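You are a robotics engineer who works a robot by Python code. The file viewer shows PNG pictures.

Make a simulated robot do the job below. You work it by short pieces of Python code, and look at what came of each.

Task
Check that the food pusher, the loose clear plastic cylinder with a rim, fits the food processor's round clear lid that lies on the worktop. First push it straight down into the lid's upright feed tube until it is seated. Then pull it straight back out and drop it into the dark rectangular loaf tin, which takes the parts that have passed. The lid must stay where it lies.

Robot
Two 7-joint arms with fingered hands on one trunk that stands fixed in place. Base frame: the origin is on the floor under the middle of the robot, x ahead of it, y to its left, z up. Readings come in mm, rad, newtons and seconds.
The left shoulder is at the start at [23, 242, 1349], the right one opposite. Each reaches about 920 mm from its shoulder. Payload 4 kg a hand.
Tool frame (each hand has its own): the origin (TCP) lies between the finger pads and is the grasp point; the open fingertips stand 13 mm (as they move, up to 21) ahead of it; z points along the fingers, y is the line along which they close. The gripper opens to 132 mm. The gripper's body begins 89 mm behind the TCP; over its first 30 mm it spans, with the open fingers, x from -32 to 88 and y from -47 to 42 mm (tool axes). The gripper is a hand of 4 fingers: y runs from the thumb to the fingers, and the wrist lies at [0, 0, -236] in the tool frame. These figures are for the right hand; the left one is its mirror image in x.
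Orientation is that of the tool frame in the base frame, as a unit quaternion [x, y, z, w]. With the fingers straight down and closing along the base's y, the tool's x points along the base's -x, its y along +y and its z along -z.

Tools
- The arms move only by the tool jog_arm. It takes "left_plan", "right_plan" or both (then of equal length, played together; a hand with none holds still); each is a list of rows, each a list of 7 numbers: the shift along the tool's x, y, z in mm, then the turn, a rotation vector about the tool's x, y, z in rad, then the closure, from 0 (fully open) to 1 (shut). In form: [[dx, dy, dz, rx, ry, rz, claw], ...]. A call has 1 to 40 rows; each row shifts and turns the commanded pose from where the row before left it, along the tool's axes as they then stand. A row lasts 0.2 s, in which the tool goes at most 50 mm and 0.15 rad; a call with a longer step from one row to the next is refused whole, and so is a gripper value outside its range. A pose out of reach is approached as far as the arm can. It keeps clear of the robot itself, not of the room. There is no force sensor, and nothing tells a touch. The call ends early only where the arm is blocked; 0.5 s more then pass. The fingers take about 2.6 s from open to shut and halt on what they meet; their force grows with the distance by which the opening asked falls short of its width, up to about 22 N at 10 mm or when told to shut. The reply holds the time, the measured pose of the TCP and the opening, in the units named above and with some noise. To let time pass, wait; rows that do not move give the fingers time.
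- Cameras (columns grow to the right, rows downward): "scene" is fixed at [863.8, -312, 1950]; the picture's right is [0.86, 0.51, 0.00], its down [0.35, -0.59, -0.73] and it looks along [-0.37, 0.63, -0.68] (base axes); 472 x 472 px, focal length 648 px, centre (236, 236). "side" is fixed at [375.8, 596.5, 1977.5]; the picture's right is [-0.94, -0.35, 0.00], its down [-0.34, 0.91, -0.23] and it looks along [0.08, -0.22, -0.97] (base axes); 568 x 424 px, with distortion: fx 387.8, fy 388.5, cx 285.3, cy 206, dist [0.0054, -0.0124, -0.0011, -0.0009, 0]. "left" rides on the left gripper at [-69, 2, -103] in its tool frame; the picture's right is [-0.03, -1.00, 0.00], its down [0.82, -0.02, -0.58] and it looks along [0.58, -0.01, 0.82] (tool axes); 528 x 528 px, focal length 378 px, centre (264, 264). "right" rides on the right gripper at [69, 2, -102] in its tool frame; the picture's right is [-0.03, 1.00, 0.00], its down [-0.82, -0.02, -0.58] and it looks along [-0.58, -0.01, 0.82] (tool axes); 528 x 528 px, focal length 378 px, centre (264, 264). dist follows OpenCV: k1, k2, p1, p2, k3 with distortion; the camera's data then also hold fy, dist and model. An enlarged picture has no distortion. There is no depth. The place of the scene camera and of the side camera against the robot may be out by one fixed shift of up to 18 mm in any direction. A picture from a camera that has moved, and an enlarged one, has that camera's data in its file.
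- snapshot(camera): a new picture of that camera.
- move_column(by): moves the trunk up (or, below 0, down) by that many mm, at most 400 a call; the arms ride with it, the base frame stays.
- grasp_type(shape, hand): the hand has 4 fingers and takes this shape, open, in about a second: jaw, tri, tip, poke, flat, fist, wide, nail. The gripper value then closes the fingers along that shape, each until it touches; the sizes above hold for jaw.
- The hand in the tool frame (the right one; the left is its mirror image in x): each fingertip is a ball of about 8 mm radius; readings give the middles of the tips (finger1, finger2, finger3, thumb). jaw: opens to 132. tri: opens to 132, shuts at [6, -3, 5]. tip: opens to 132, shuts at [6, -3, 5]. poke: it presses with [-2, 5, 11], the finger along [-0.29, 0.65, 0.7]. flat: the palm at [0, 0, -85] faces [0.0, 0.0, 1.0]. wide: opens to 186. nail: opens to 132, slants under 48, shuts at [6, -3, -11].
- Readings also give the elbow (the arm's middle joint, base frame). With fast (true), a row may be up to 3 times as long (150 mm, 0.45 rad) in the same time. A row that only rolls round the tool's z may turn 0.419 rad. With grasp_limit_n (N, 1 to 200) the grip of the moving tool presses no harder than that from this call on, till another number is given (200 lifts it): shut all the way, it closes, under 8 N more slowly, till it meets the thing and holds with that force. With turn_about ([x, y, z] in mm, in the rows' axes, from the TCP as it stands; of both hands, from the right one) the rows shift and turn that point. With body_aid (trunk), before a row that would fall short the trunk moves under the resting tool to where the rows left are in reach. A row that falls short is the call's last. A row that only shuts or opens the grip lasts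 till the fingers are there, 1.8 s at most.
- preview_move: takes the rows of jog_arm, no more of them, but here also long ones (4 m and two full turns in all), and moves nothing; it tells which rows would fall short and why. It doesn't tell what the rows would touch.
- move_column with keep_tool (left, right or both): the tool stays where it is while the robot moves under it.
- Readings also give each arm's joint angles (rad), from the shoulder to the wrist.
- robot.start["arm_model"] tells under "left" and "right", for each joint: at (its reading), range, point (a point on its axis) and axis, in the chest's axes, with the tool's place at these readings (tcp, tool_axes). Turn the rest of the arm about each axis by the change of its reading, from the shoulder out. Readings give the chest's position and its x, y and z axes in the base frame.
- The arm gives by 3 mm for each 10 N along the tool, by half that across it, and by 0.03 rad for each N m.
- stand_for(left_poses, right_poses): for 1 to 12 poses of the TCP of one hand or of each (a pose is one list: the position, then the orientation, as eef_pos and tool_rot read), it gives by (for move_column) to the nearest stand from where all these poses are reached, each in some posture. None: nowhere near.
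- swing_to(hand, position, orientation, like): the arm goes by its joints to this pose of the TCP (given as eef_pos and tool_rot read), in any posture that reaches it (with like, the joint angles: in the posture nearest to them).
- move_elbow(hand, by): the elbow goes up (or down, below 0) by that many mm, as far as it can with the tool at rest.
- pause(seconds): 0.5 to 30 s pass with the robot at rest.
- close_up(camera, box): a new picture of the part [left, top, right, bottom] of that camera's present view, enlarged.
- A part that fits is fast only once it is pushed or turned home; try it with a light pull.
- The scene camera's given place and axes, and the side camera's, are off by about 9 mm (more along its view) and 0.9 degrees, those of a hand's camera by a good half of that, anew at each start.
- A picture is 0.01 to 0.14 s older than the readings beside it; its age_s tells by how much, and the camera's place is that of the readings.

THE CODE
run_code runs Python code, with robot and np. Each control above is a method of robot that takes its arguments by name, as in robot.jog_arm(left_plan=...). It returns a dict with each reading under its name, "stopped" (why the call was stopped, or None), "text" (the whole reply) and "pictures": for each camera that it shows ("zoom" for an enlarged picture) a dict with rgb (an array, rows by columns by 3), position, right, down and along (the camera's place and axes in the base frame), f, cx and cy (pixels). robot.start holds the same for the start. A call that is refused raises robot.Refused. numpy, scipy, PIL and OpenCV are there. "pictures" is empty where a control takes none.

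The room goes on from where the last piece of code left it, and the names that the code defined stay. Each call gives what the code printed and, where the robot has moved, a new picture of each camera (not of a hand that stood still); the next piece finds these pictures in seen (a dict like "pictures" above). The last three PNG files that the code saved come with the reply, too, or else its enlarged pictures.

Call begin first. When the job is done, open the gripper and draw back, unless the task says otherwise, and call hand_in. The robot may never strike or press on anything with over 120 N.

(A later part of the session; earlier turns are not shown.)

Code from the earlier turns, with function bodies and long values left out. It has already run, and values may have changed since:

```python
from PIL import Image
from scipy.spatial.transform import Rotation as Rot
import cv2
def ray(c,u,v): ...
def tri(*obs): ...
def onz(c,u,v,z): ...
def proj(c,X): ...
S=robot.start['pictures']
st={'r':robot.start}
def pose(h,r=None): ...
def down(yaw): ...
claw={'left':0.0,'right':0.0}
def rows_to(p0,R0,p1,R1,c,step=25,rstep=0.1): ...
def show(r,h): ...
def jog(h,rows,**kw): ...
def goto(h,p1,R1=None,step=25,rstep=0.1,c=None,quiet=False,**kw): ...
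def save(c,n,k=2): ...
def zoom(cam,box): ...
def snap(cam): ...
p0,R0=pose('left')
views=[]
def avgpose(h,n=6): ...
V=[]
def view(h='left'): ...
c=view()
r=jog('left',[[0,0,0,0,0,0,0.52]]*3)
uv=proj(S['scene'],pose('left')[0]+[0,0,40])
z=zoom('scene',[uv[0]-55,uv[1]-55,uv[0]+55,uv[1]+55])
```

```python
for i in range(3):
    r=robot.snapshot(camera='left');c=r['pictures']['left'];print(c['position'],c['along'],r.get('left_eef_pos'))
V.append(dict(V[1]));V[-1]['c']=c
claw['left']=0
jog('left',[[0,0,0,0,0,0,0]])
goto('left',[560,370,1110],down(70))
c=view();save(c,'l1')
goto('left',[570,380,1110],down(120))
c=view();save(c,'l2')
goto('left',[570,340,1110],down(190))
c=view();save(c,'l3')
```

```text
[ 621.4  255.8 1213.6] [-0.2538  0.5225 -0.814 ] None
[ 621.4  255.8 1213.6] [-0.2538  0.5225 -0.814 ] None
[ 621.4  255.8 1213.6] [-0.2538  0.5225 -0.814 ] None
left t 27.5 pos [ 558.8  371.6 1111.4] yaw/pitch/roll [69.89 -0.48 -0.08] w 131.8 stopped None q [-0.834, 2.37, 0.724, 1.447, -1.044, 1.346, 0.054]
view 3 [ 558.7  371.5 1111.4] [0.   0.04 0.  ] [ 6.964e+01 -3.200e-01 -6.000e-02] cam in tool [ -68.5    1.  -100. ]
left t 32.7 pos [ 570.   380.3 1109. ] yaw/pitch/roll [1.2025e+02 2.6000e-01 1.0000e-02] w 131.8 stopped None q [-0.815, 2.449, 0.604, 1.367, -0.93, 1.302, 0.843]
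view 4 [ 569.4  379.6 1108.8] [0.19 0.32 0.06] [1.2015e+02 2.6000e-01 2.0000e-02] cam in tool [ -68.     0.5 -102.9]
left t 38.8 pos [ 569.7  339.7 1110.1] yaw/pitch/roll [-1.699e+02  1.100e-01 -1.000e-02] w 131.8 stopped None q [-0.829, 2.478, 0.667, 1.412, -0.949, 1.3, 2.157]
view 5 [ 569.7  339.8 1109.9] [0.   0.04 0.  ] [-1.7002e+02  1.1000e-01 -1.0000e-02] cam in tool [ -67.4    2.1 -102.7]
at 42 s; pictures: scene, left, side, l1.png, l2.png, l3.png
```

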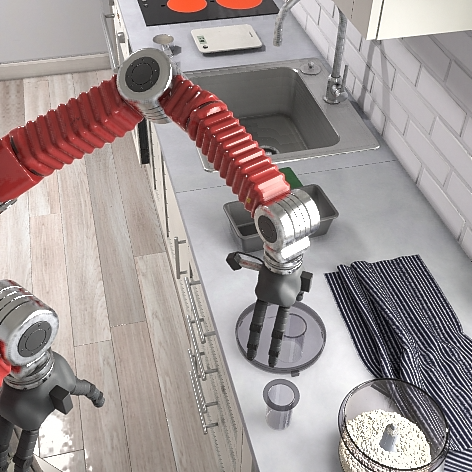

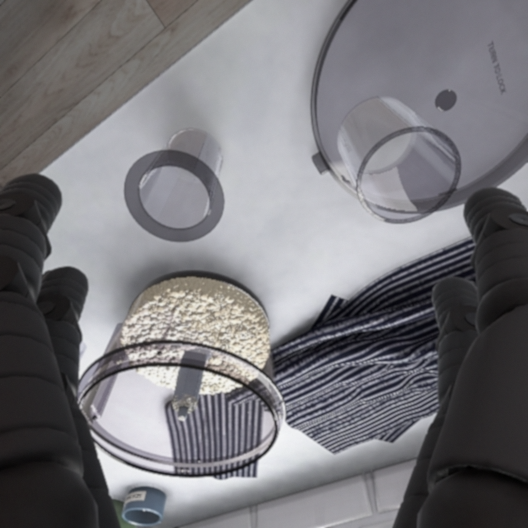

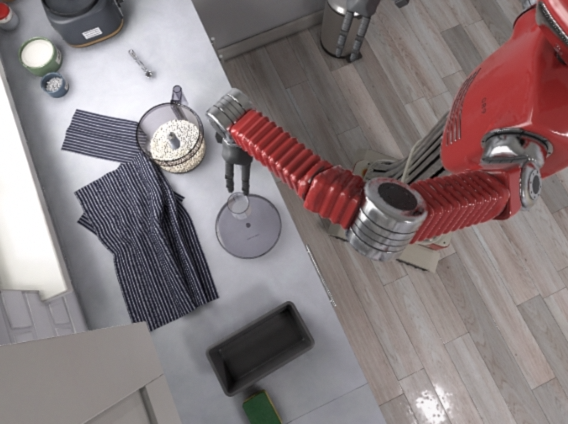

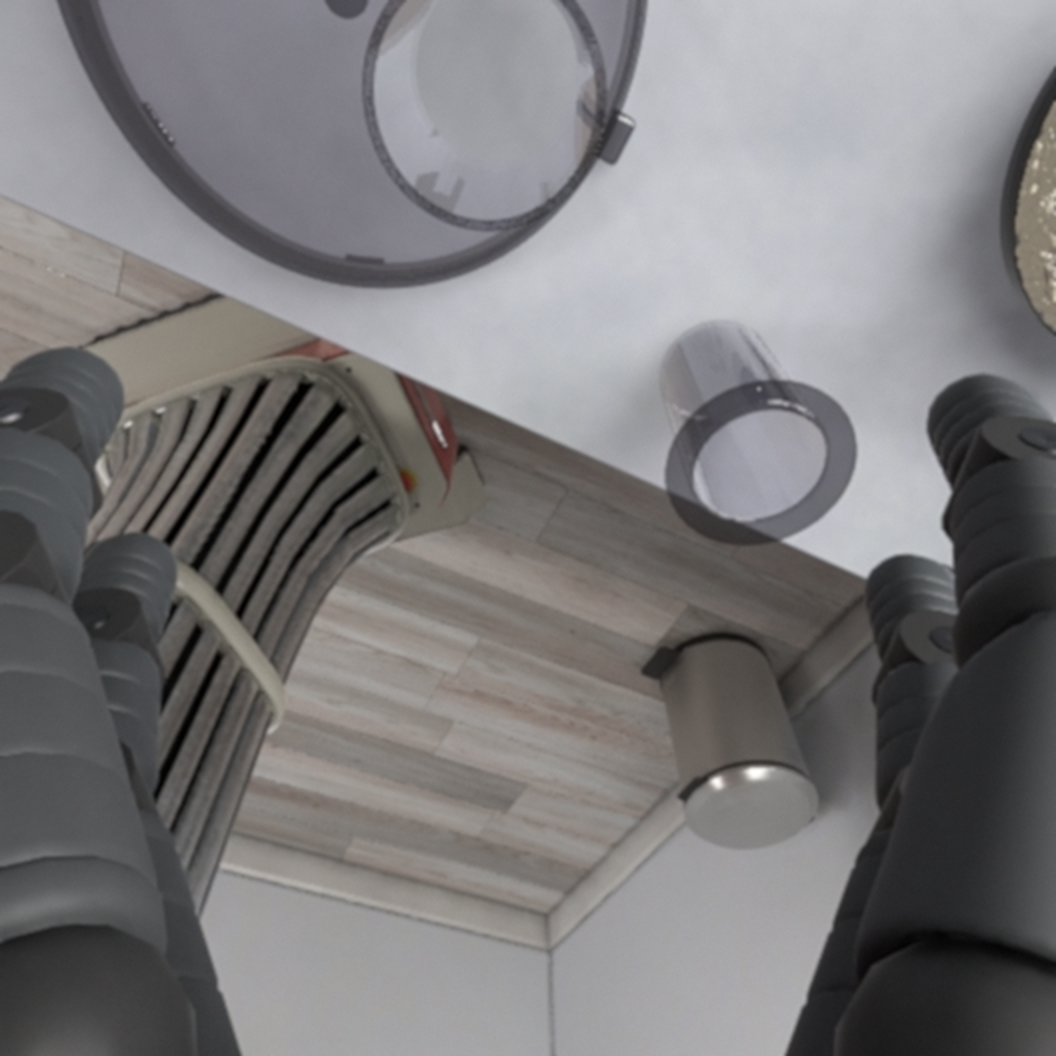

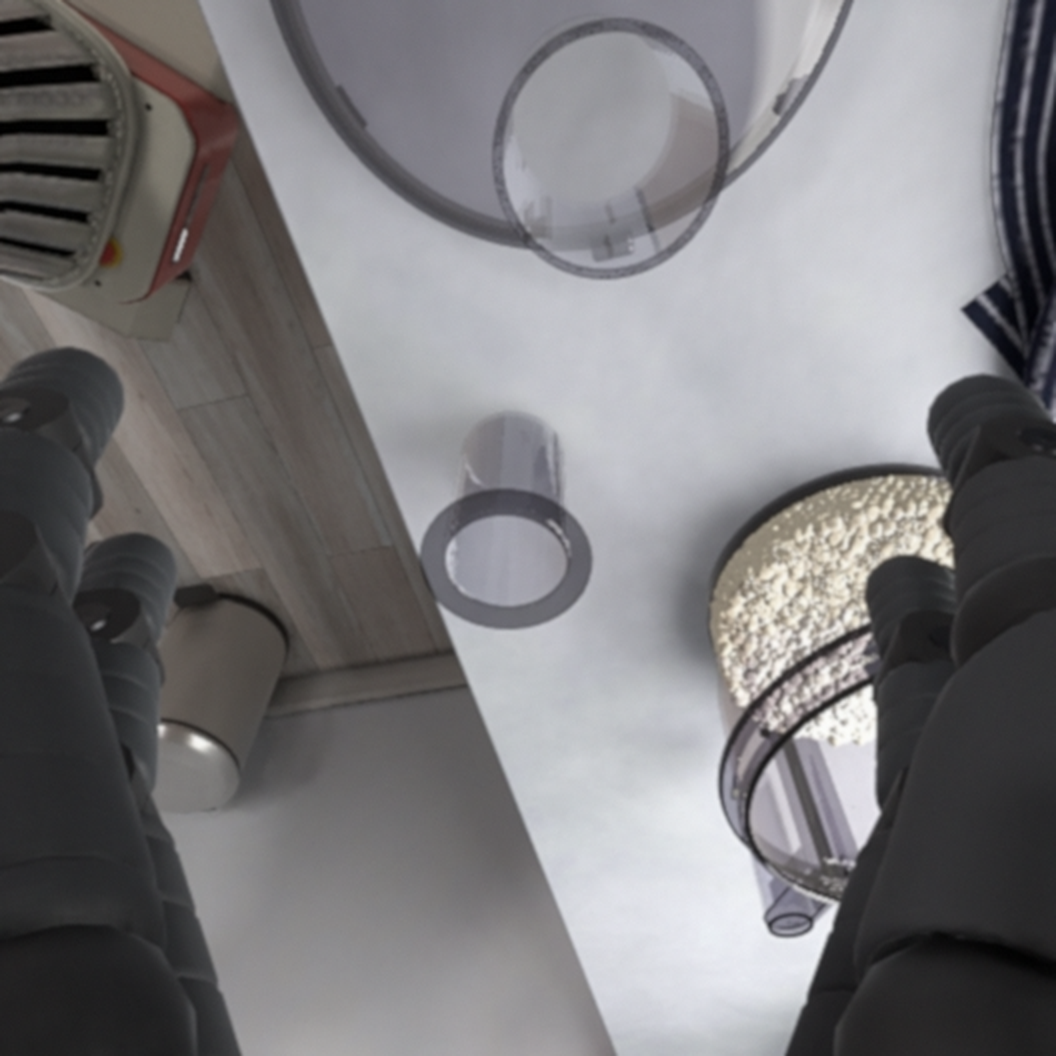

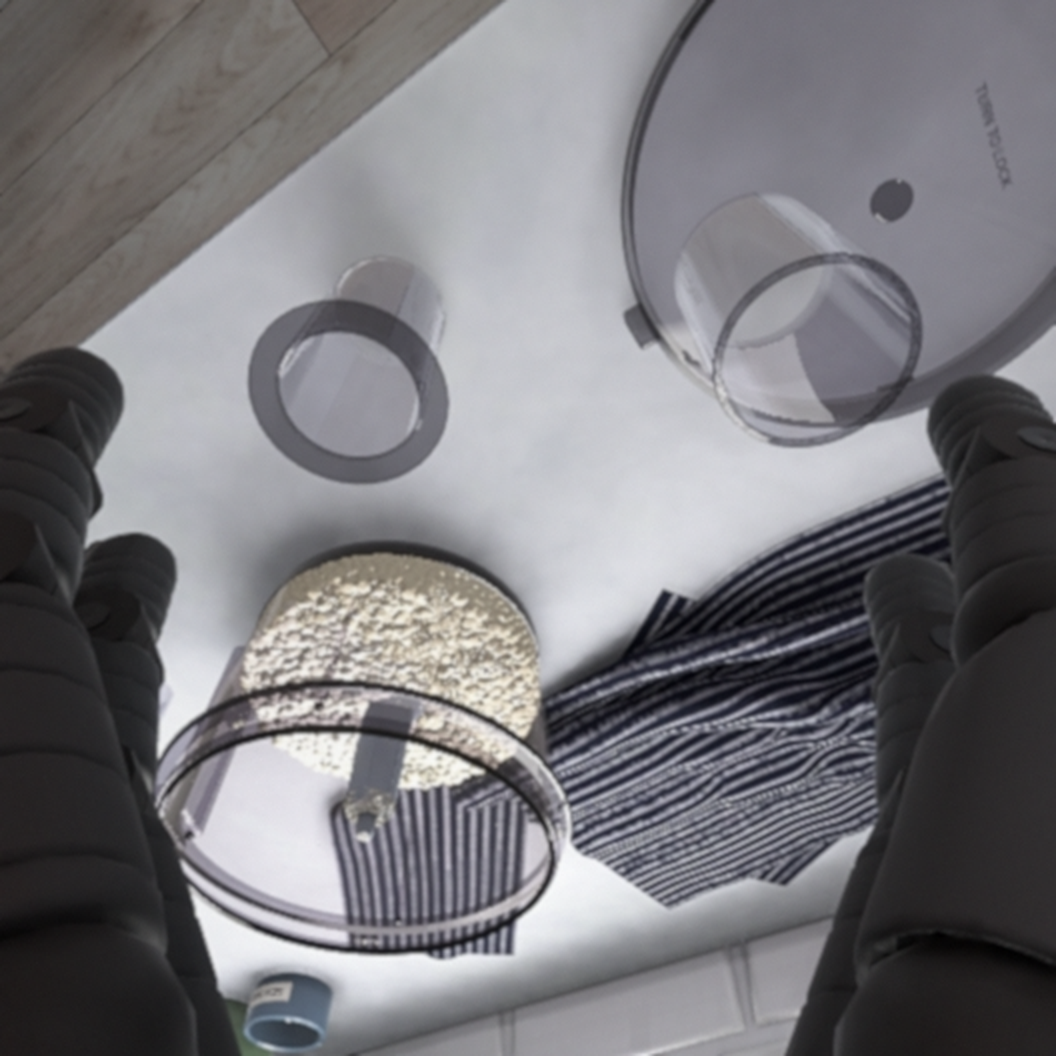

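```python
from scipy.optimize import least_squares
from scipy.ndimage import map_coordinates,gaussian_filter
def circ(C,r,n=72,N=None):
    t=np.linspace(0,2*np.pi,n,endpoint=False)
    P=np.stack([np.cos(t),np.sin(t),0*t],1)*r
    if N is not None: P=N.apply(P)
    return np.asarray(C)+P
def edges(c,C,r,mode,w=5,n=90,sig=0.7,N=None):
    g=gaussian_filter(c['rgb'].astype(float).mean(2),sig)
    P=proj(c,circ(C,r,n,N));Q=proj(c,circ(C,r+0.5,n,N))
    T=np.roll(P,-1,0)-np.roll(P,1,0);Nn=np.stack([T[:,1],-T[:,0]],1);Nn/=np.linalg.norm(Nn,axis=1)[:,None]
    Nn*=np.sign(((Q-P)*Nn).sum(1))[:,None]
    s=np.arange(-w,w+.01,.1);out=[]
    H,W=g.shape
    for p,nn in zip(P,Nn):
        if not(w+2<p[0]<W-w-2 and w+2<p[1]<H-w-2):continue
        pts=p+s[:,None]*nn
        f=lambda d:map_coordinates(g,[(pts+d*nn)[:,1]-.5,(pts+d*nn)[:,0]-.5],order=1)
        if mode=='out': sc=f(.8)-f(-.8)
        elif mode=='in': sc=f(-.8)-f(.8)
        else: sc=np.minimum(f(mode),f(-mode))*.5+(f(mode)+f(-mode))*.25-(f(0)+f(mode*.25)+f(-mode*.25))/3
        i=sc.argmax()
        if sc[i]>5 and 0<i<len(s)-1: out.append(pts[i])
    return np.array(out)
def cres(c,pts,C,r,N=None):
    d=c['right'][None]*((pts[:,0:1]-c['cx'])/c['f'])+c['down'][None]*((pts[:,1:2]-c['cy'])/c['f'])+c['along'][None]
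    nz=np.array([0,0,1.]) if N is None else N.apply([0,0,1.])
    t=((np.asarray(C)-c['position'])@nz)/(d@nz)
    X=c['position']+d*t[:,None]
    return (np.linalg.norm(X-C,axis=1)-r)*c['f']/t
def fit1(c,uv,z,r,mode,w=6):
    C=onz(c,*uv,z)
    for ww in (w,w*.6,w*.4):
        pts=edges(c,C,r,mode,ww)
        s=least_squares(lambda x:cres(c,pts,[x[0],x[1],z],x[2]),[C[0],C[1],r],loss='cauchy',f_scale=.5)
        C=np.array([s.x[0],s.x[1],z]);r=s.x[2]
    res=cres(c,pts,C,r);pts=pts[abs(res)<1.0*max(1,w/6)]
    return C,r,pts
idx=[0,1,3,4,5]
pu={0:(755,256),1:(492,147),3:(760,465),4:(506,562),5:(349,393)}
tu={0:(322,420),1:(464,591),3:(486,100),4:(611,155),5:(818,352)}
E={}
for i in idx:
    c=V[i]['c']
    a=fit1(c,np.array(pu[i])/2,982,31.5,'out');b=fit1(c,np.array(tu[i])/2,997,27.5,2.5)
    E[i]=(a[2],b[2]);print(i,a[0].round(1),round(a[1],2),len(a[2]),b[0].round(1),round(b[1],2),len(b[2]))
def camT(p,R,m,base):
    # camera from tool pose, mount m (dx,dy,dz,rx,ry,rz in tool)
    pc=base['p']+m[:3];A=Rot.from_rotvec(m[3:]).as_matrix()@base['A']
    M=R.as_matrix()@A
    return dict(position=p+R.apply(pc),right=M[:,0],down=M[:,1],along=M[:,2],f=378.1,cx=264.,cy=264.)
As=[];Ps=[]
for i in idx:
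    c=V[i]['c'];A=V[i]['R'].as_matrix().T@np.stack([c['right'],c['down'],c['along']],1);As.append(Rot.from_matrix(A));Ps.append(V[i]['R'].inv().apply(c['position']-V[i]['p']))
Am=Rot.concatenate(As).mean()
print([np.degrees((a*Am.inv()).as_rotvec()).round(2) for a in As],np.mean(Ps,0))
baseL=dict(p=np.array([-69,1.7,-102.6]),A=Am.as_matrix())
def poseFromCam(c,base):
    R=Rot.from_matrix(np.stack([c['right'],c['down'],c['along']],1)@base['A'].T)
    return c['position']-R.apply(base['p']),R
def BA(src):
    def f(x):
        m=x[:6];out=[m[:3]/5,m[3:]/0.009]
        for k,i in enumerate(idx):
            e=x[14+6*k:20+6*k]
            p,R=(V[i]['p'],V[i]['R']) if src=='tcp' else poseFromCam(V[i]['c'],baseL)
            c=camT(p+e[:3],Rot.from_rotvec(e[3:])*R,m,baseL)
            out+=[cres(c,E[i][0],x[6:9],x[9])/1.0,cres(c,E[i][1],x[10:13],x[13])/1.0,e[:3]/0.6,e[3:]/0.002]
        return np.concatenate(out)
    x0=np.r_[np.zeros(6),618,273,982,31.5,569,407,997,27.5,np.zeros(6*len(idx))]
    s=least_squares(f,x0,x_scale='jac')
    sd=np.sqrt(np.diag(np.linalg.inv(s.jac.T@s.jac)))
    print(src,'cost',s.cost,'mount',s.x[:3].round(2),np.degrees(s.x[3:6]).round(2),'\npusher',s.x[6:10].round(2),'tube',s.x[10:14].round(2),'\nsd',sd[:14].round(3))
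    print(s.x[14:].reshape(-1,6).round(3))
    return s.x
xa=BA('tcp');xb=BA('cam')
```

```text
0 [609.4 285.3 982. ] 33.51 83 [558.6 424.7 997. ] 29.04 90
1 [613.4 293.1 982. ] 33.24 86 [562.6 433.  997. ] 29.16 84
3 [615.5 279.9 982. ] 33.54 89 [564.8 418.  997. ] 29.03 56
4 [620.6 280.7 982. ] 33.72 82 [570.4 419.1 997. ] 29.13 77
5 [623.5 289.  982. ] 33.27 90 [573.9 427.9 997. ] 29.19 65
[array([0.14, 0.01, 0.03]), array([ 0.04,  0.07, -0.02]), array([ 0.01, -0.01, -0.04]), array([-0.08, -0.01,  0.02]), array([-0.11, -0.06, -0.  ])] [ -68.72231108    1.18599966 -102.65986471]
tcp cost 50.581310613447094 mount [-0.87 -1.29  0.33] [-0.43 -0.37 -0.26] 
pusher [614.77 290.55 991.15  31.89] tube [ 566.08  422.21 1007.72   27.55] 
sd [1.697e+00 8.950e-01 4.993e+00 2.000e-03 2.000e-03 8.000e-03 8.370e-01
 1.120e+00 6.256e+00 5.610e-01 6.980e-01 1.306e+00 6.092e+00 4.880e-01]
[[-2.000e-01  4.240e-01  7.330e-01  1.000e-03  1.000e-03  1.000e-03]
 [-4.690e-01 -2.070e-01  8.230e-01  0.000e+00  1.000e-03  0.000e+00]
 [ 4.830e-01  4.430e-01 -1.643e+00  2.000e-03  0.000e+00 -1.000e-03]
 [ 1.450e-01 -3.490e-01  8.000e-03  1.000e-03  0.000e+00  1.000e-03]
 [ 4.100e-02 -3.110e-01  7.800e-02  0.000e+00  0.000e+00 -1.000e-03]]
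cam cost 45.20675849878858 mount [-4.36 -0.55 -0.16] [-0.35 -0.38 -0.13] 
pusher [616.49 287.64 983.73  33.05] tube [ 566.44  424.13 1001.05   28.5 ] 
sd [1.697e+00 9.170e-01 4.991e+00 2.000e-03 2.000e-03 8.000e-03 8.430e-01
 1.126e+00 6.227e+00 5.600e-01 7.130e-01 1.302e+00 6.065e+00 4.870e-01]
[[-0.046  0.196 -0.659  0.002  0.001  0.003]
 [-0.008 -0.129  0.484 -0.     0.    -0.   ]
 [-0.075  0.137  0.332 -0.     0.    -0.001]
 [ 0.375 -0.189 -0.315  0.001  0.     0.001]
 [-0.247 -0.015  0.159  0.001  0.    -0.002]]
at 42 s; pictures: none, as the robot has not moved
```

```python
def tilt(yaw,ry=0,rx=0): return down(yaw)*Rot.from_rotvec(np.radians([rx,ry,0]))
goto('left',[500,340,1080],down(190));view()
goto('left',[520,330,1160],tilt(190,-22));view()
goto('left',[560,420,1075],tilt(110,0));view()
goto('left',[580,380,1170],tilt(60,-25));view()
goto('left',[640,370,1080],tilt(20,0));view()
goto('left',[590,350,1100],tilt(20,-25));view()
goto('left',[600,260,1085],tilt(-60,0));view()
goto('left',[600,310,1150],tilt(-60,-22));view()
ims=[V[i]['c']['rgb'] for i in range(6,14)]
Image.fromarray(np.vstack([np.hstack(ims[:4]),np.hstack(ims[4:])])).save('m.png')
```

```text
left t 43.1 pos [ 501.1  340.3 1079.4] yaw/pitch/roll [-1.7002e+02 -2.4000e-01 -9.0000e-02] w 131.8 stopped None q [-0.71, 2.342, 0.583, 1.744, -1.061, 1.197, 2.314]
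view 6 [ 501.3  339.5 1080.4] [0.22 0.14 0.37] [-1.7002e+02 -1.2000e-01 -1.0000e-01] cam in tool [ -69.3    2.1 -102.1]
left t 47.6 pos [ 519.4  331.1 1159.8] yaw/pitch/roll [-169.03   21.61   -4.21] w 131.8 stopped None q [-0.887, 2.562, 0.705, 1.173, -0.717, 1.744, 2.044]
view 7 [ 519.7  330.9 1159.6] [0.05 0.   0.04] [-169.03   21.61   -4.21] cam in tool [ -67.9    3.3 -103.1]
left t 54.5 pos [ 560.6  420.1 1075. ] yaw/pitch/roll [1.1004e+02 3.0000e-02 1.6000e-01] w 131.8 stopped None q [-0.951, 2.269, 0.815, 1.393, -1.159, 1.372, 0.686]
view 8 [ 560.6  420.2 1075. ] [0. 0. 0.] [1.1004e+02 3.0000e-02 1.6000e-01] cam in tool [ -68.1    2.1 -102. ]
left t 60.0 pos [ 577.   379.6 1172.1] yaw/pitch/roll [ 62.18 -12.41  22.05] w 131.8 stopped None q [-0.778, 2.412, 0.836, 1.6, -1.471, 1.459, 0.154]
view 9 [ 576.9  379.6 1171.7] [0.05 0.   0.04] [ 62.23 -12.23  21.95] cam in tool [ -69.6    0.6 -101.7]
left t 65.3 pos [ 642.2  370.3 1078.9] yaw/pitch/roll [19.81  0.11 -0.02] w 131.8 stopped None q [-1.176, 2.524, 1.011, 0.977, -1.134, 1.463, -0.972]
view 10 [ 642.2  370.1 1078.9] [0.05 0.04 0.04] [19.92  0.11 -0.02] cam in tool [ -70.5    1.5 -101.9]
left t 69.9 pos [ 590.   348.9 1097.9] yaw/pitch/roll [ 21.96 -23.62   9.06] w 131.8 stopped None q [-0.836, 2.274, 0.803, 1.787, -1.604, 1.108, -0.368]
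view 11 [ 589.8  348.8 1098.2] [0.05 0.05 0.05] [ 21.95 -23.51   9.03] cam in tool [ -70.4    1.9 -103.8]
left t 76.3 pos [ 599.3  261.3 1087.1] yaw/pitch/roll [-60.41  -0.3   -0.17] w 131.8 stopped None q [-1.089, 2.541, 1.033, 1.328, -1.148, 1.405, -2.028]
view 12 [ 600.2  262.  1086.5] [0.47 0.21 0.22] [-60.26  -0.3   -0.17] cam in tool [ -70.7    2.8 -102.5]
left t 80.7 pos [ 599.2  310.4 1149.4] yaw/pitch/roll [-61.78 -10.82 -18.96] w 131.8 stopped None q [-0.944, 2.271, 0.995, 1.419, -0.967, 1.222, -2.229]
view 13 [ 598.8  310.5 1149.5] [0.04 0.   0.04] [-61.66 -10.74 -18.9 ] cam in tool [ -70.3    1.6 -103.6]
at 84 s; pictures: scene, left, side
```

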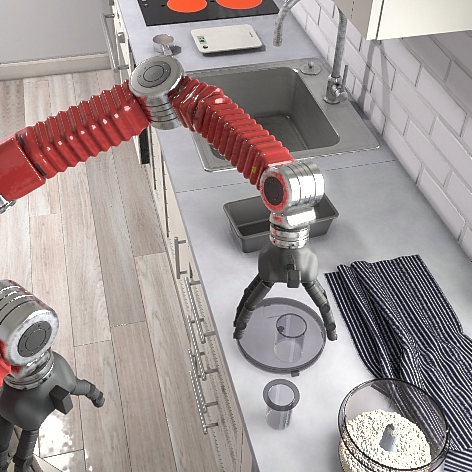

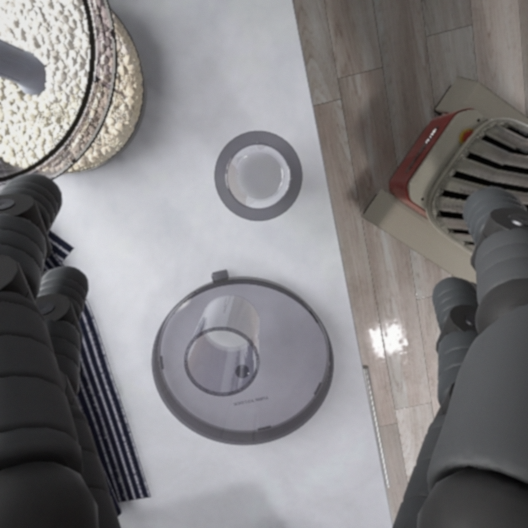

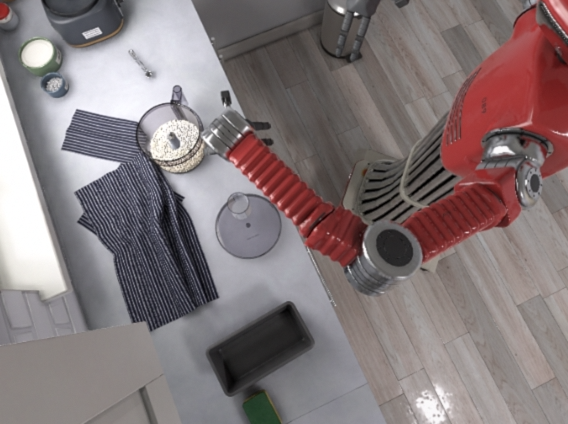

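```python
idx=[0,1,3,4,5]+list(range(6,14))
tiles=[]
for i in idx[5:]:
    c=V[i]['c'];p,R=poseFromCam(c,baseL);cc=camT(p,R,xb[:6],baseL);cc['rgb']=c['rgb']
    a=fit1(cc,proj(cc,xb[6:9]),xb[8],xb[9],'out');b=fit1(cc,proj(cc,xb[10:13]),xb[12],xb[13],2.5)
    E[i]=(a[2],b[2]);print(i,a[0].round(1),round(a[1],2),len(a[2]),b[0].round(1),round(b[1],2),len(b[2]))
    im=c['rgb'].copy()
    for q in np.vstack(E[i]): cv2.circle(im,(int(q[0]),int(q[1])),1,(255,0,0),-1)
    tiles.append(im)
Image.fromarray(np.vstack([np.hstack(tiles[:4]),np.hstack(tiles[4:])])).save('m2.png')
np.set_printoptions(suppress=True,linewidth=150)
xa=BA('tcp');xb=BA('cam')
```

```text
6 [616.2 288.7 983.7] 33.23 79 [ 565.2  425.4 1001.1] 27.46 63
7 [614.3 286.7 983.7] 32.71 90 [ 564.2  422.5 1001.1] 28.31 81
8 [616.3 286.7 983.7] 33.67 66 [ 566.2  423.2 1001.1] 28.56 79
9 [617.5 290.9 983.7] 32.69 90 [ 567.4  426.9 1001.1] 28.54 89
10 [615.4 287.7 983.7] 33.25 87 [ 565.7  424.4 1001.1] 28.47 72
11 [619.2 288.7 983.7] 33.09 90 [ 568.6  425.8 1001.1] 28.67 90
12 [617.3 290.8 983.7] 33.01 90 [ 567.7  425.5 1001.1] 28.11 87
13 [617.7 287.2 983.7] 32.87 90 [ 567.9  423.1 1001.1] 28.32 90
tcp cost 246.80745677372514 mount [-2.38 -0.18 -1.96] [-0.19 -0.27 -0.13] 
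pusher [614.63 290.13 991.12  32.25] tube [ 565.77  423.22 1007.73   27.78] 
sd [0.675 0.505 1.133 0.001 0.001 0.004 0.345 0.359 1.104 0.159 0.35  0.43  1.073 0.139]
[[-0.61   0.396  0.489  0.001  0.002  0.002]
 [-1.22   0.085  0.573 -0.001  0.001  0.001]
 [ 0.277  0.354 -2.205  0.002  0.001 -0.001]
 [ 0.318  0.041 -0.482  0.001  0.     0.   ]
 [-0.068  0.327 -0.28  -0.001 -0.    -0.001]
 [ 0.576 -0.696  0.228  0.006  0.001  0.   ]
 [ 1.016  0.329  0.229  0.    -0.002 -0.002]
 [-0.685 -0.683 -0.389  0.001  0.002 -0.002]
 [ 0.677  0.236 -0.936 -0.    -0.001 -0.001]
 [ 0.224  0.266 -0.58   0.003 -0.002 -0.001]
 [-0.423  1.049  0.976  0.     0.     0.001]
 [ 0.107 -1.466  1.122  0.005  0.001  0.   ]
 [-0.189 -0.237  1.254 -0.     0.     0.001]]
cam cost 228.33187037303247 mount [-2.8   0.2  -3.41] [-0.24 -0.27 -0.4 ] 
pusher [615.94 289.48 991.41  32.43] tube [ 566.25  423.06 1008.26   27.9 ] 
sd [0.675 0.506 1.133 0.001 0.001 0.004 0.346 0.359 1.101 0.159 0.351 0.429 1.07  0.139]
[[-0.255  0.647 -1.181  0.002  0.001  0.003]
 [-0.049  0.607  0.155 -0.001 -0.     0.   ]
 [ 0.291  0.492 -0.095  0.001 -0.    -0.001]
 [ 0.067  0.082 -0.712  0.001  0.001  0.   ]
 [-0.614  0.49  -0.157 -0.     0.001 -0.002]
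 [ 1.418 -1.361  0.68   0.006  0.    -0.001]
 [ 0.028  0.75   0.514  0.    -0.001  0.   ]
 [ 0.256  0.008 -0.011  0.001  0.001 -0.001]
 [-0.178  0.03  -0.234 -0.001 -0.    -0.   ]
 [-0.372 -0.075  0.102  0.004 -0.001  0.001]
 [-0.239  0.366 -0.464 -0.     0.    -0.   ]
 [-0.405 -1.798  0.881  0.004  0.002 -0.   ]
 [ 0.051 -0.237  0.521 -0.001 -0.     0.001]]
at 84 s; pictures: none, as the robot has not moved
```

```python
mount=(xa[:6]+xb[:6])/2
PU=(xa[6:9]+xb[6:9])/2;TU=(xa[10:13]+xb[10:13])/2
YAW=22
goto('left',[PU[0],PU[1],1080],down(YAW))
claw['left']=0.38
jog('left',[[0,0,0,0,0,0,0.38]])
r=goto('left',[PU[0],PU[1],1025],down(YAW),step=12)
def toolcam(c,m=None,base=None):
    m=mount if m is None else m;base=base or baseL
    t=camT(np.zeros(3),Rot.identity(),m,base)
    for k in('f','cx','cy','rgb'):t[k]=c[k]
    return t
def draw(c,curves,k=2,name='o'):
    im=cv2.resize(c['rgb'],None,fx=k,fy=k,interpolation=cv2.INTER_CUBIC)
    for P,col in curves:
        for q in P: cv2.circle(im,(int(round(q[0]*k-.5)),int(round(q[1]*k-.5))),1,col,-1)
    Image.fromarray(im).save(name+'.png')
def ball(c,X,r=8,n=40):
    d=np.asarray(X)-c['position'];d/=np.linalg.norm(d)
    a=np.cross(d,[0,1,0.3]);a/=np.linalg.norm(a);b=np.cross(d,a)
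    t=np.linspace(0,2*np.pi,n)
    return proj(c,np.asarray(X)+r*(np.cos(t)[:,None]*a+np.sin(t)[:,None]*b))
c=view();tc=toolcam(c);p,R=pose('left');tips=st['r']['left_fingertips'];print(tips,st['r']['left_width'])
Ct=R.inv().apply(PU-p);print('pred in tool',Ct)
f=fit1(tc,proj(tc,Ct),Ct[2],32.3,'out');print(f[0],f[1],len(f[2]))
draw(tc,[(proj(tc,circ(Ct,32.3)),(255,0,0))]+[(ball(tc,t),(0,255,0)) for t in tips])
```

```text
left t 87.2 pos [ 614.4  289.  1081.8] yaw/pitch/roll [22.15  0.02  0.11] w 131.8 stopped None q [-1.068, 2.564, 0.925, 1.236, -1.073, 1.368, -0.703]
left t 90.3 pos [ 614.   290.4 1024.9] yaw/pitch/roll [22.01  0.11 -0.02] w 82.7 stopped None q [-1.162, 2.553, 0.922, 1.26, -1.124, 1.276, -0.686]
view 14 [ 614.3  290.9 1026.2] [0.04 0.05 0.09] [22.01  0.02 -0.12] cam in tool [ -69.2    1.7 -102. ]
[[-18.8, 48.7, 4.7], [18.8, 48.8, 5.0], [18.2, -48.9, 4.6], [-17.3, -49.0, 5.0]] 82.7
pred in tool [-0.54943451 -1.35422584 34.90568905]
[-0.25264102 -3.00595258 34.90568905] 31.404835297152225 7
at 93 s; pictures: scene, left, side, o.png
```

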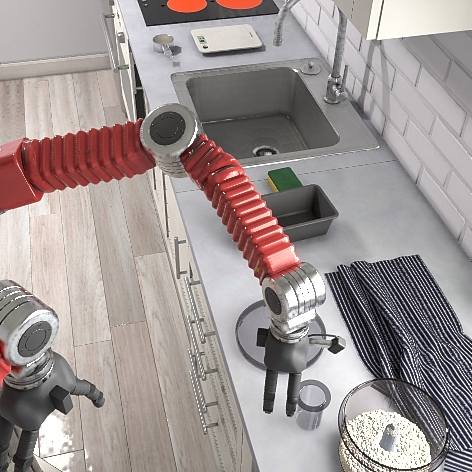

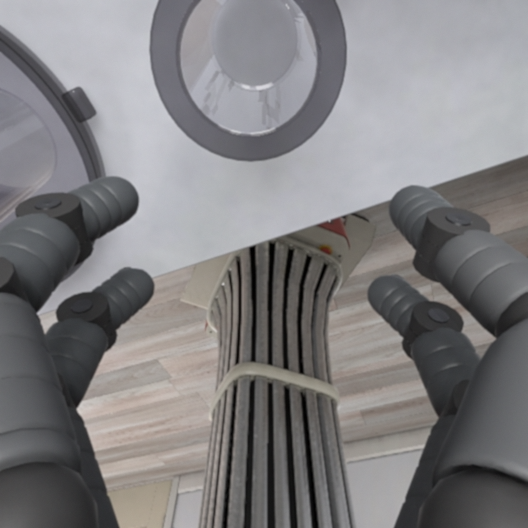

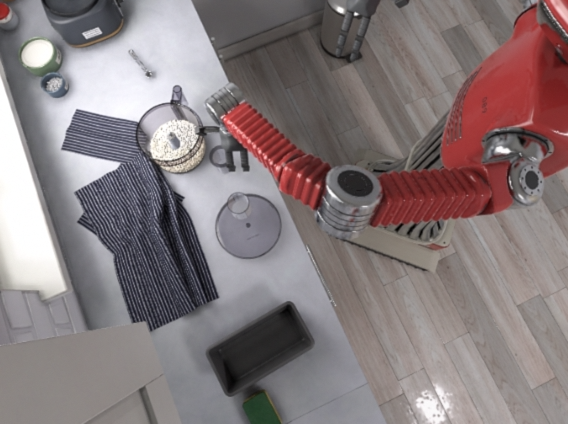

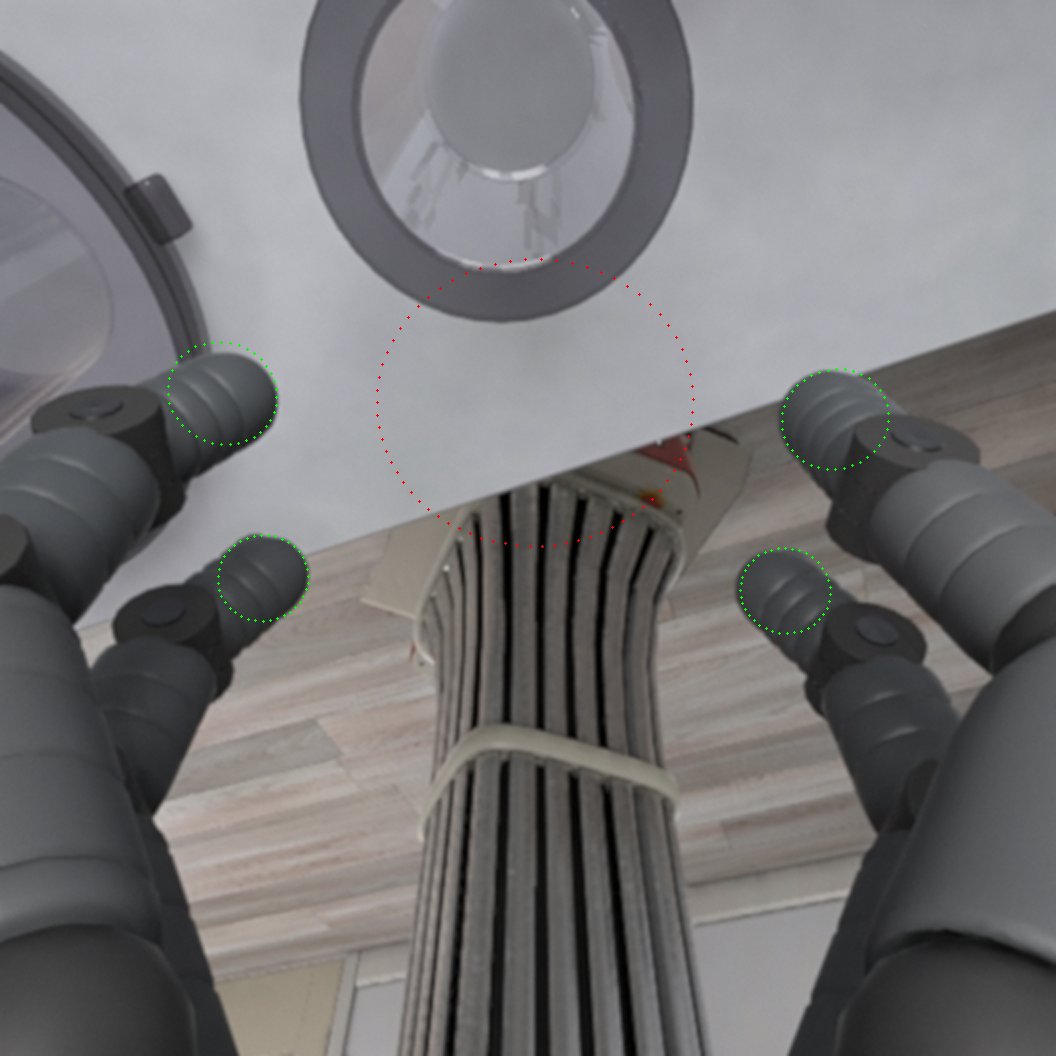

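```python
f=fit1(tc,(248,50),35,32.3,'out',w=8);print(f[0],f[1],len(f[2]))
def fitR(c,C,r,mode,ws=(6,3,2)):
    C=np.array(C,float)
    for ww in ws:
        pts=edges(c,C,r,mode,ww)
        s=least_squares(lambda x:cres(c,pts,x,r),C,loss='cauchy',f_scale=.5);C=s.x
    res=cres(c,pts,C,r)
    return C,len(pts),int((abs(res)<.7).sum())
Cf=fitR(tc,f[0],32.33,'out');print(Cf,p+R.apply(Cf[0]))
robot.pause(seconds=2)
c=view();tc=toolcam(c);p,R=pose('left')
Cf=fitR(tc,f[0],32.33,'out');print(Cf,p+R.apply(Cf[0]))
goto('left',[630,300,1090],down(YAW),step=15)
z=zoom('scene',[220,280,360,440]);save(z,'z')
zz=zoom('side',[190,125,330,270]);save(zz,'zz')
```

```text
[-53.15812256   6.87053242  35.        ] 32.31979839804188 60
(array([-53.1516419 ,   6.87249675,  35.0420697 ]), 60, 60) [660.97118999 317.15059162 991.06033965]
view 15 [ 614.3  290.9 1026.1] [0. 0. 0.] [22.1   0.02 -0.12] cam in tool [ -69.2    1.7 -102.1]
(array([-53.15499893,   6.86593257,  35.03183379]), 61, 61) [660.95565722 317.18875735 991.00049565]
left t 99.9 pos [ 629.2  299.5 1088.6] yaw/pitch/roll [22.15 -0.02 -0.11] w 82.8 stopped None q [-1.143, 2.564, 1.042, 1.129, -1.14, 1.447, -0.747]
at 100 s; pictures: scene, left, side, z.png, zz.png
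```

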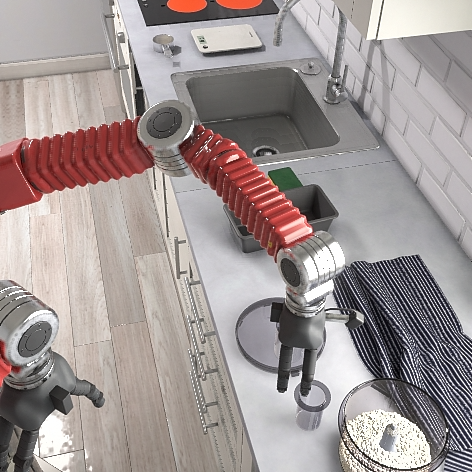

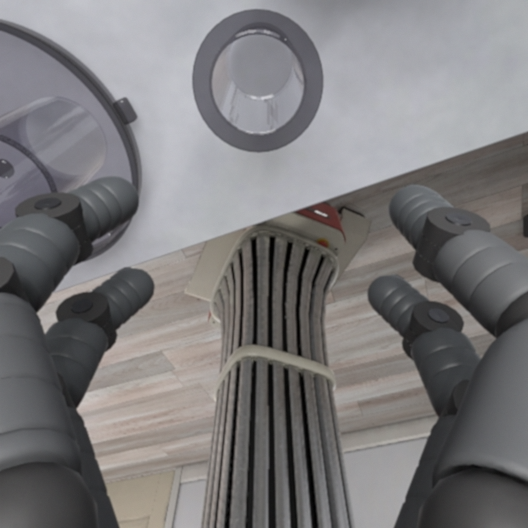

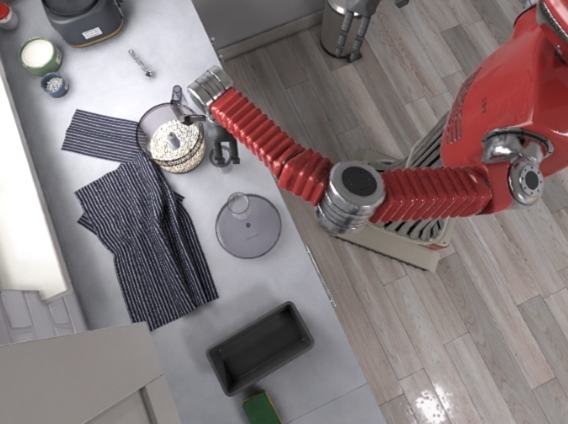

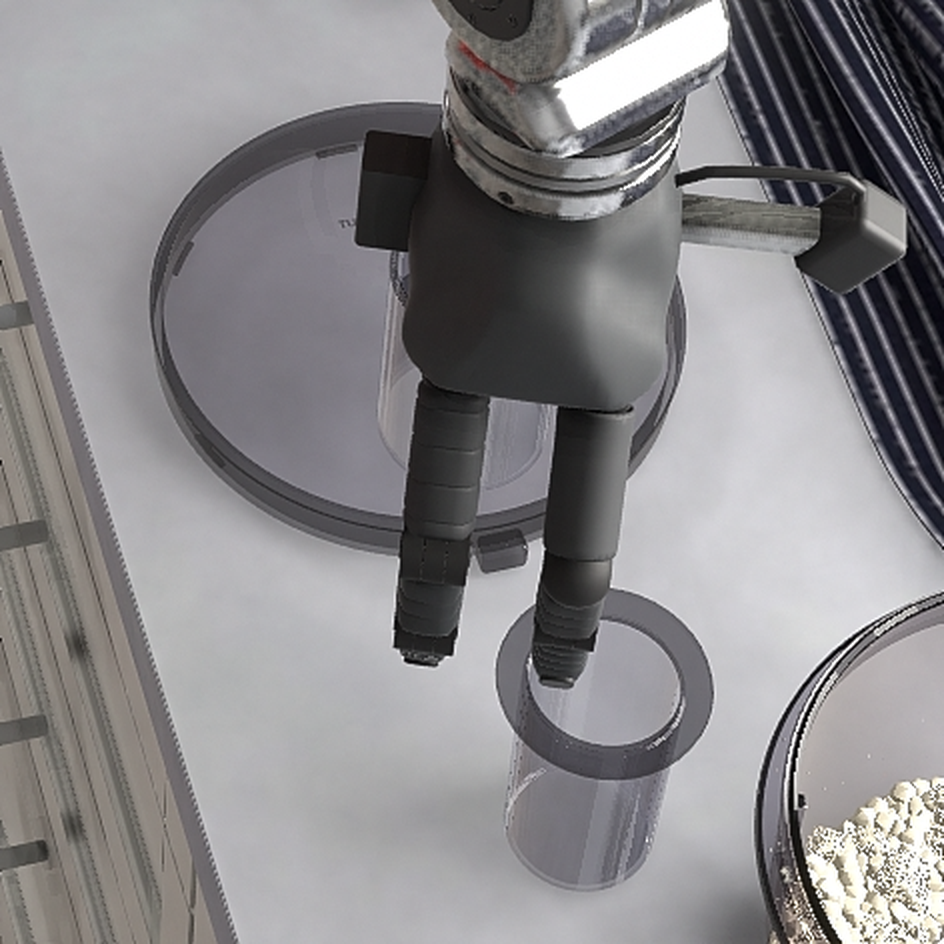

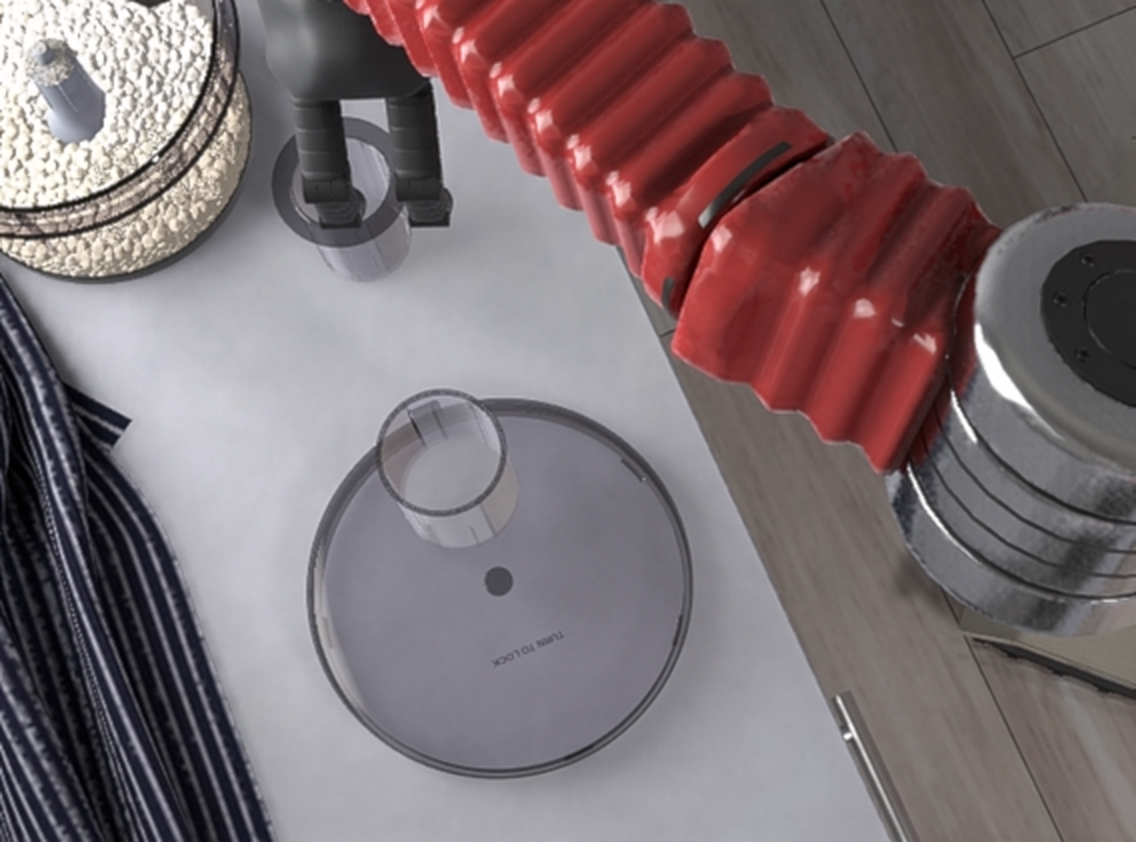

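```python
print('bowl rim',tri((S['scene'],393,434),(S['side'],170,132)))
PU=np.array([661,317.2,991.0])
r=robot.move_elbow(hand='left',by=-50);st['r']=r;show(r,'left')
goto('left',[PU[0],PU[1],1060],down(YAW),step=15)
goto('left',[PU[0],PU[1],1025],down(YAW),step=10)
def meas_pusher(Ct=None,name='o'):
    c=view();tc=toolcam(c);p,R=pose('left');tips=st['r']['left_fingertips']
    if Ct is None: Ct=R.inv().apply(PU-p)
    Cf=fitR(tc,Ct,32.33,'out',ws=(8,4,2))
    print('pred',np.round(Ct,2),'fit in tool',Cf[0].round(2),Cf[1:],'base',(p+R.apply(Cf[0])).round(1))
    draw(tc,[(proj(tc,circ(Cf[0],32.3)),(255,0,0))]+[(ball(tc,t),(0,255,0)) for t in tips],name=name)
    return Cf[0]
Ct=meas_pusher()
```

```text
bowl rim (array([ 813.6,  289.7, 1002.1]), [9.3, 9.3])
left t 100.4 pos [ 629.1  299.5 1088.5] yaw/pitch/roll [22.15 -0.02 -0.11] w 82.8 stopped None q [-1.141, 2.564, 1.042, 1.129, -1.14, 1.447, -0.747]
left t 101.6 pos [ 632.1  301.4 1085.1] yaw/pitch/roll [22.15 -0.02 -0.11] w 82.8 stopped None q [-1.155, 2.564, 1.065, 1.117, -1.157, 1.457, -0.75]
left t 102.4 pos [ 632.8  301.9 1083.2] yaw/pitch/roll [21.9  -0.02 -0.11] w 82.8 stopped None q [-1.161, 2.564, 1.061, 1.115, -1.157, 1.452, -0.754]
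view 16 [ 632.8  302.  1083.4] [0.   0.05 0.04] [22.04  0.01 -0.14] cam in tool [ -70.7    1.4 -101.4]
pred [-31.96   3.75  92.34] fit in tool [-31.7    3.1   91.64] (90, 90) base [661.  316.5 991.7]
at 105 s; pictures: scene, left, side, o.png
```

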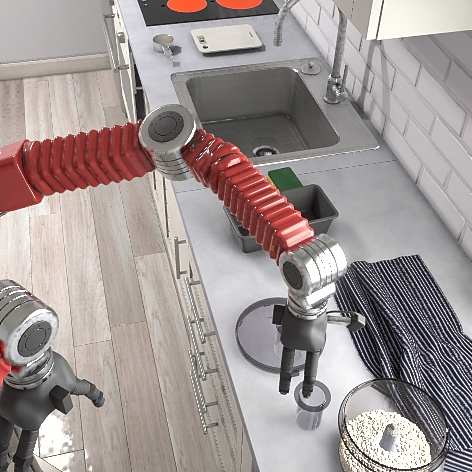

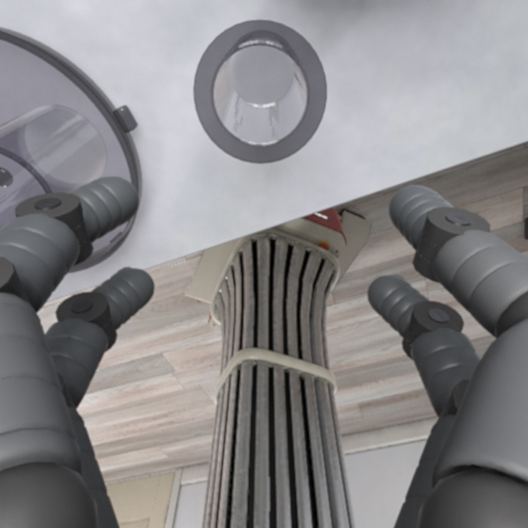

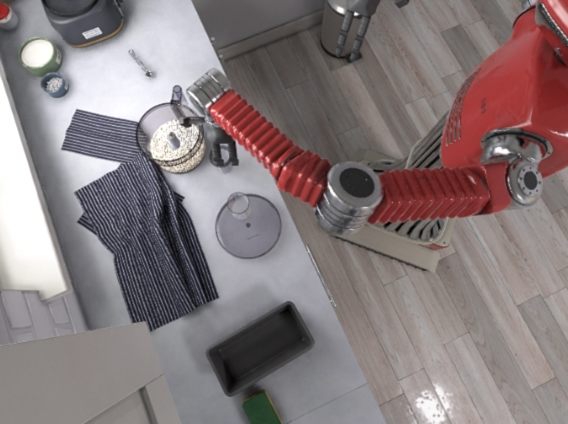

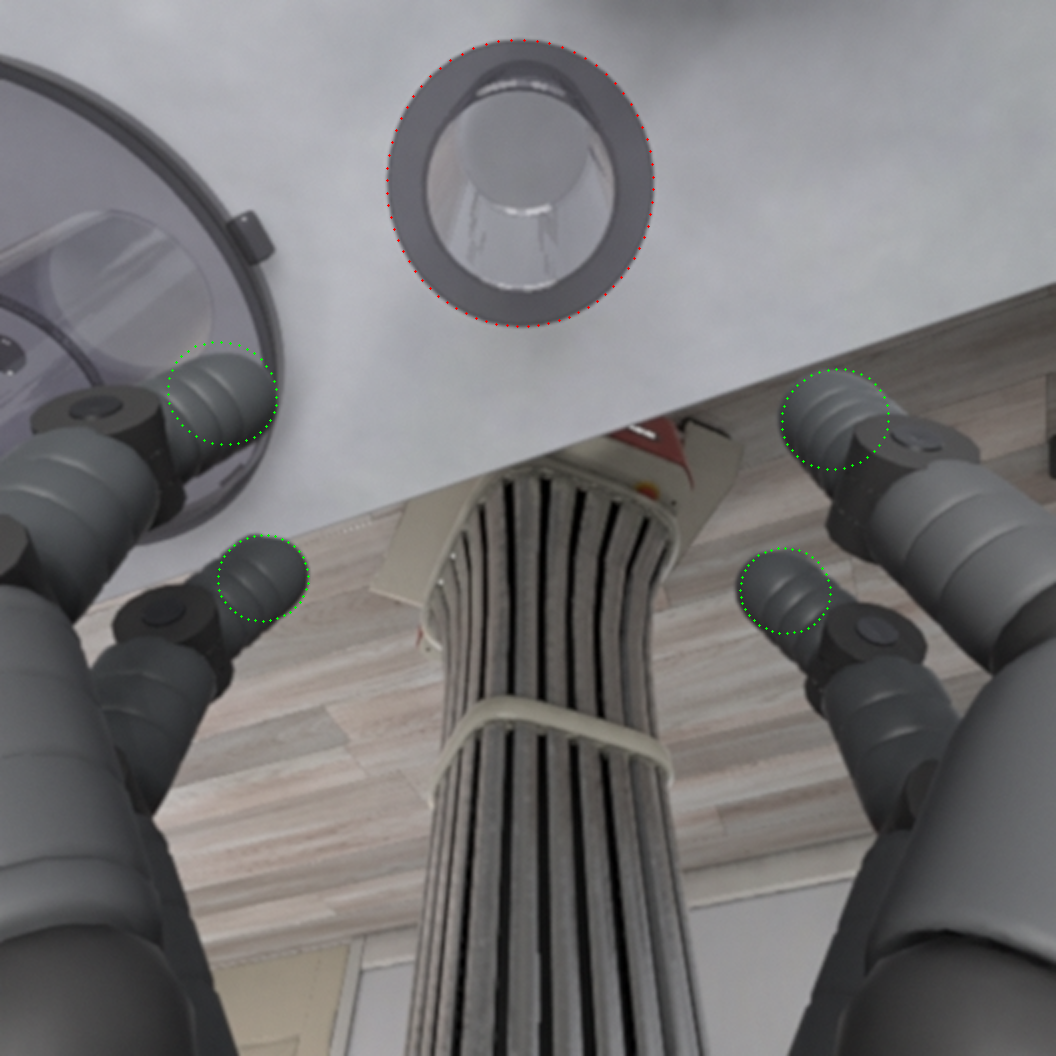

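```python
AM=robot.start['arm_model']
def fk(h,q,chest=None):
    m=AM[h];T=np.eye(4);pts=[]
    for i in range(7):
        a=np.array(m['axis'][i]);a=a/np.linalg.norm(a);pt=np.array(m['point'][i])
        pts.append(T[:3,:3]@pt+T[:3,3])
        Rm=Rot.from_rotvec(a*(q[i]-m['at'][i])).as_matrix();Ti=np.eye(4);Ti[:3,:3]=Rm;Ti[:3,3]=pt-Rm@pt;T=T@Ti
    p=T[:3,:3]@np.array(m['tcp'])+T[:3,3];Rt=T[:3,:3]@np.array(m['tool_axes']).T
    cp,cR=chest or (np.array(st['r']['chest position']),np.array(st['r']['chest axes']).T)
    return cp+cR@p,Rot.from_matrix(cR@Rt),[cp+cR@x for x in pts]
print(fk('left',st['r']['left_joint angles'])[0],st['r']['left_eef_pos'],fk('left',st['r']['left_joint angles'])[2][3],st['r']['left_elbow'])
lim=np.array(AM['left']['range'])
def ik(h,p,R,q0,wm=0.0,chest=None):
    mid=lim.mean(1);half=(lim[:,1]-lim[:,0])/2
    def f(q):
        a,b,_=fk(h,q,chest)
        return np.r_[(a-p),(b*R.inv()).as_rotvec()*300,wm*((q-mid)/half)**6,0.02*(q-q0)]
    s=least_squares(f,np.clip(q0,lim[:,0]+1e-3,lim[:,1]-1e-3),bounds=(lim[:,0],lim[:,1]),max_nfev=80)
    return s.x,np.linalg.norm(s.fun[:6])
rng=np.random.default_rng(0)
for tgt in ([661,317,995],[566,423,1100],[350,680,1080]):
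    sols=[]
    for k in range(16):
        q,e=ik('left',np.array(tgt,float),down(YAW),rng.uniform(lim[:,0],lim[:,1]),wm=1.0)
        if e<1 and not any(np.abs(q-s).max()<.2 for s in sols):
            sols.append(q);print(tgt,q.round(2),'margin',np.minimum(q-lim[:,0],lim[:,1]-q).min().round(2),'elbow',fk('left',q)[2][3].round())
p0,R0=pose('left')
print(robot.preview_move(left_plan=rows_to(p0,R0,np.array([661,317,995.]),down(YAW),0.38,step=40))['text'])
```

```text
[ 632.76243374  302.332189   1084.10270373] [ 632.8   301.95 1083.38] [ 325.46012639  413.50210339 1346.82094451] [325.1, 412.1, 1344.8]
[661, 317, 995] [ 1.47  0.55 -1.32  0.93 -1.77  1.65 -0.83] margin 0.36 elbow [ 345.  403. 1213.]
[661, 317, 995] [ 1.82 -0.26  2.15  0.93  1.08  1.3  -1.73] margin 0.14 elbow [ 374.  176. 1306.]
[661, 317, 995] [ 1.81 -0.27  2.12  0.93 -2.04 -1.31  1.41] margin 0.13 elbow [ 374.  175. 1302.]
[661, 317, 995] [ 1.67  0.56 -1.77  0.93 -1.43  1.47 -0.82] margin 0.54 elbow [ 346.  404. 1260.]
[661, 317, 995] [ 1.38 -0.29  1.1   0.93  1.99  1.75 -1.74] margin 0.12 elbow [ 372.  170. 1184.]
[566, 423, 1100] [ 1.99  0.94 -1.92  1.34  1.79 -1.59  2.32] margin 0.42 elbow [ 250.  511. 1324.]
[566, 423, 1100] [ 1.98  0.94 -1.91  1.34 -1.35  1.59 -0.82] margin 0.42 elbow [ 250.  511. 1323.]
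[566, 423, 1100] [ 2.13 -0.21  2.16  1.34  0.94  1.3  -2.07] margin 0.19 elbow [ 343.  193. 1408.]
[566, 423, 1100] [-0.86  2.34  0.68  1.34 -1.03  1.35 -0.92] margin 0.22 elbow [ 248.  483. 1392.]
[566, 423, 1100] [-0.86  2.34  0.69  1.34  2.1  -1.36  2.23] margin 0.23 elbow [ 248.  484. 1390.]
[566, 423, 1100] [ 1.92 -0.3   1.81  1.34 -1.9  -1.5   0.97] margin 0.1 elbow [ 362.  166. 1348.]
[350, 680, 1080] [ 0.44  1.77 -0.43  1.47  1.75 -1.57  1.78] margin 0.43 elbow [  34.  592. 1310.]
[350, 680, 1080] [ 0.17  1.94 -0.39  1.47  1.97 -1.38  1.72] margin 0.63 elbow [  43.  577. 1367.]
[350, 680, 1080] [ 2.4   0.38  2.11  1.47  0.57  1.02 -2.52] margin 0.46 elbow [ 264.  400. 1464.]
[350, 680, 1080] [ 2.27  0.32  1.98  1.47  0.8   1.12 -2.66] margin 0.35 elbow [ 297.  380. 1438.]
[350, 680, 1080] [ 0.32  1.83 -0.39  1.47 -1.31  1.5  -1.38] margin 0.51 elbow [  36.  588. 1333.]
left hand would fall short: row 1, 2, 3 (row 1: joint 1, 2 at its end (1 is at the shoulder); short by 21.0 mm and 0.0 rad; another posture of the arm reaches the last pose; with body_aid the robot looks for a place from which the rows are in reach)
left fingertips at the last pose, as now bent (base frame): [[660.0, 369.0, 990.0], [627.0, 355.0, 990.0], [663.0, 264.0, 990.0], [697.0, 278.0, 990.0]]
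at 105 s; pictures: scene, side
```

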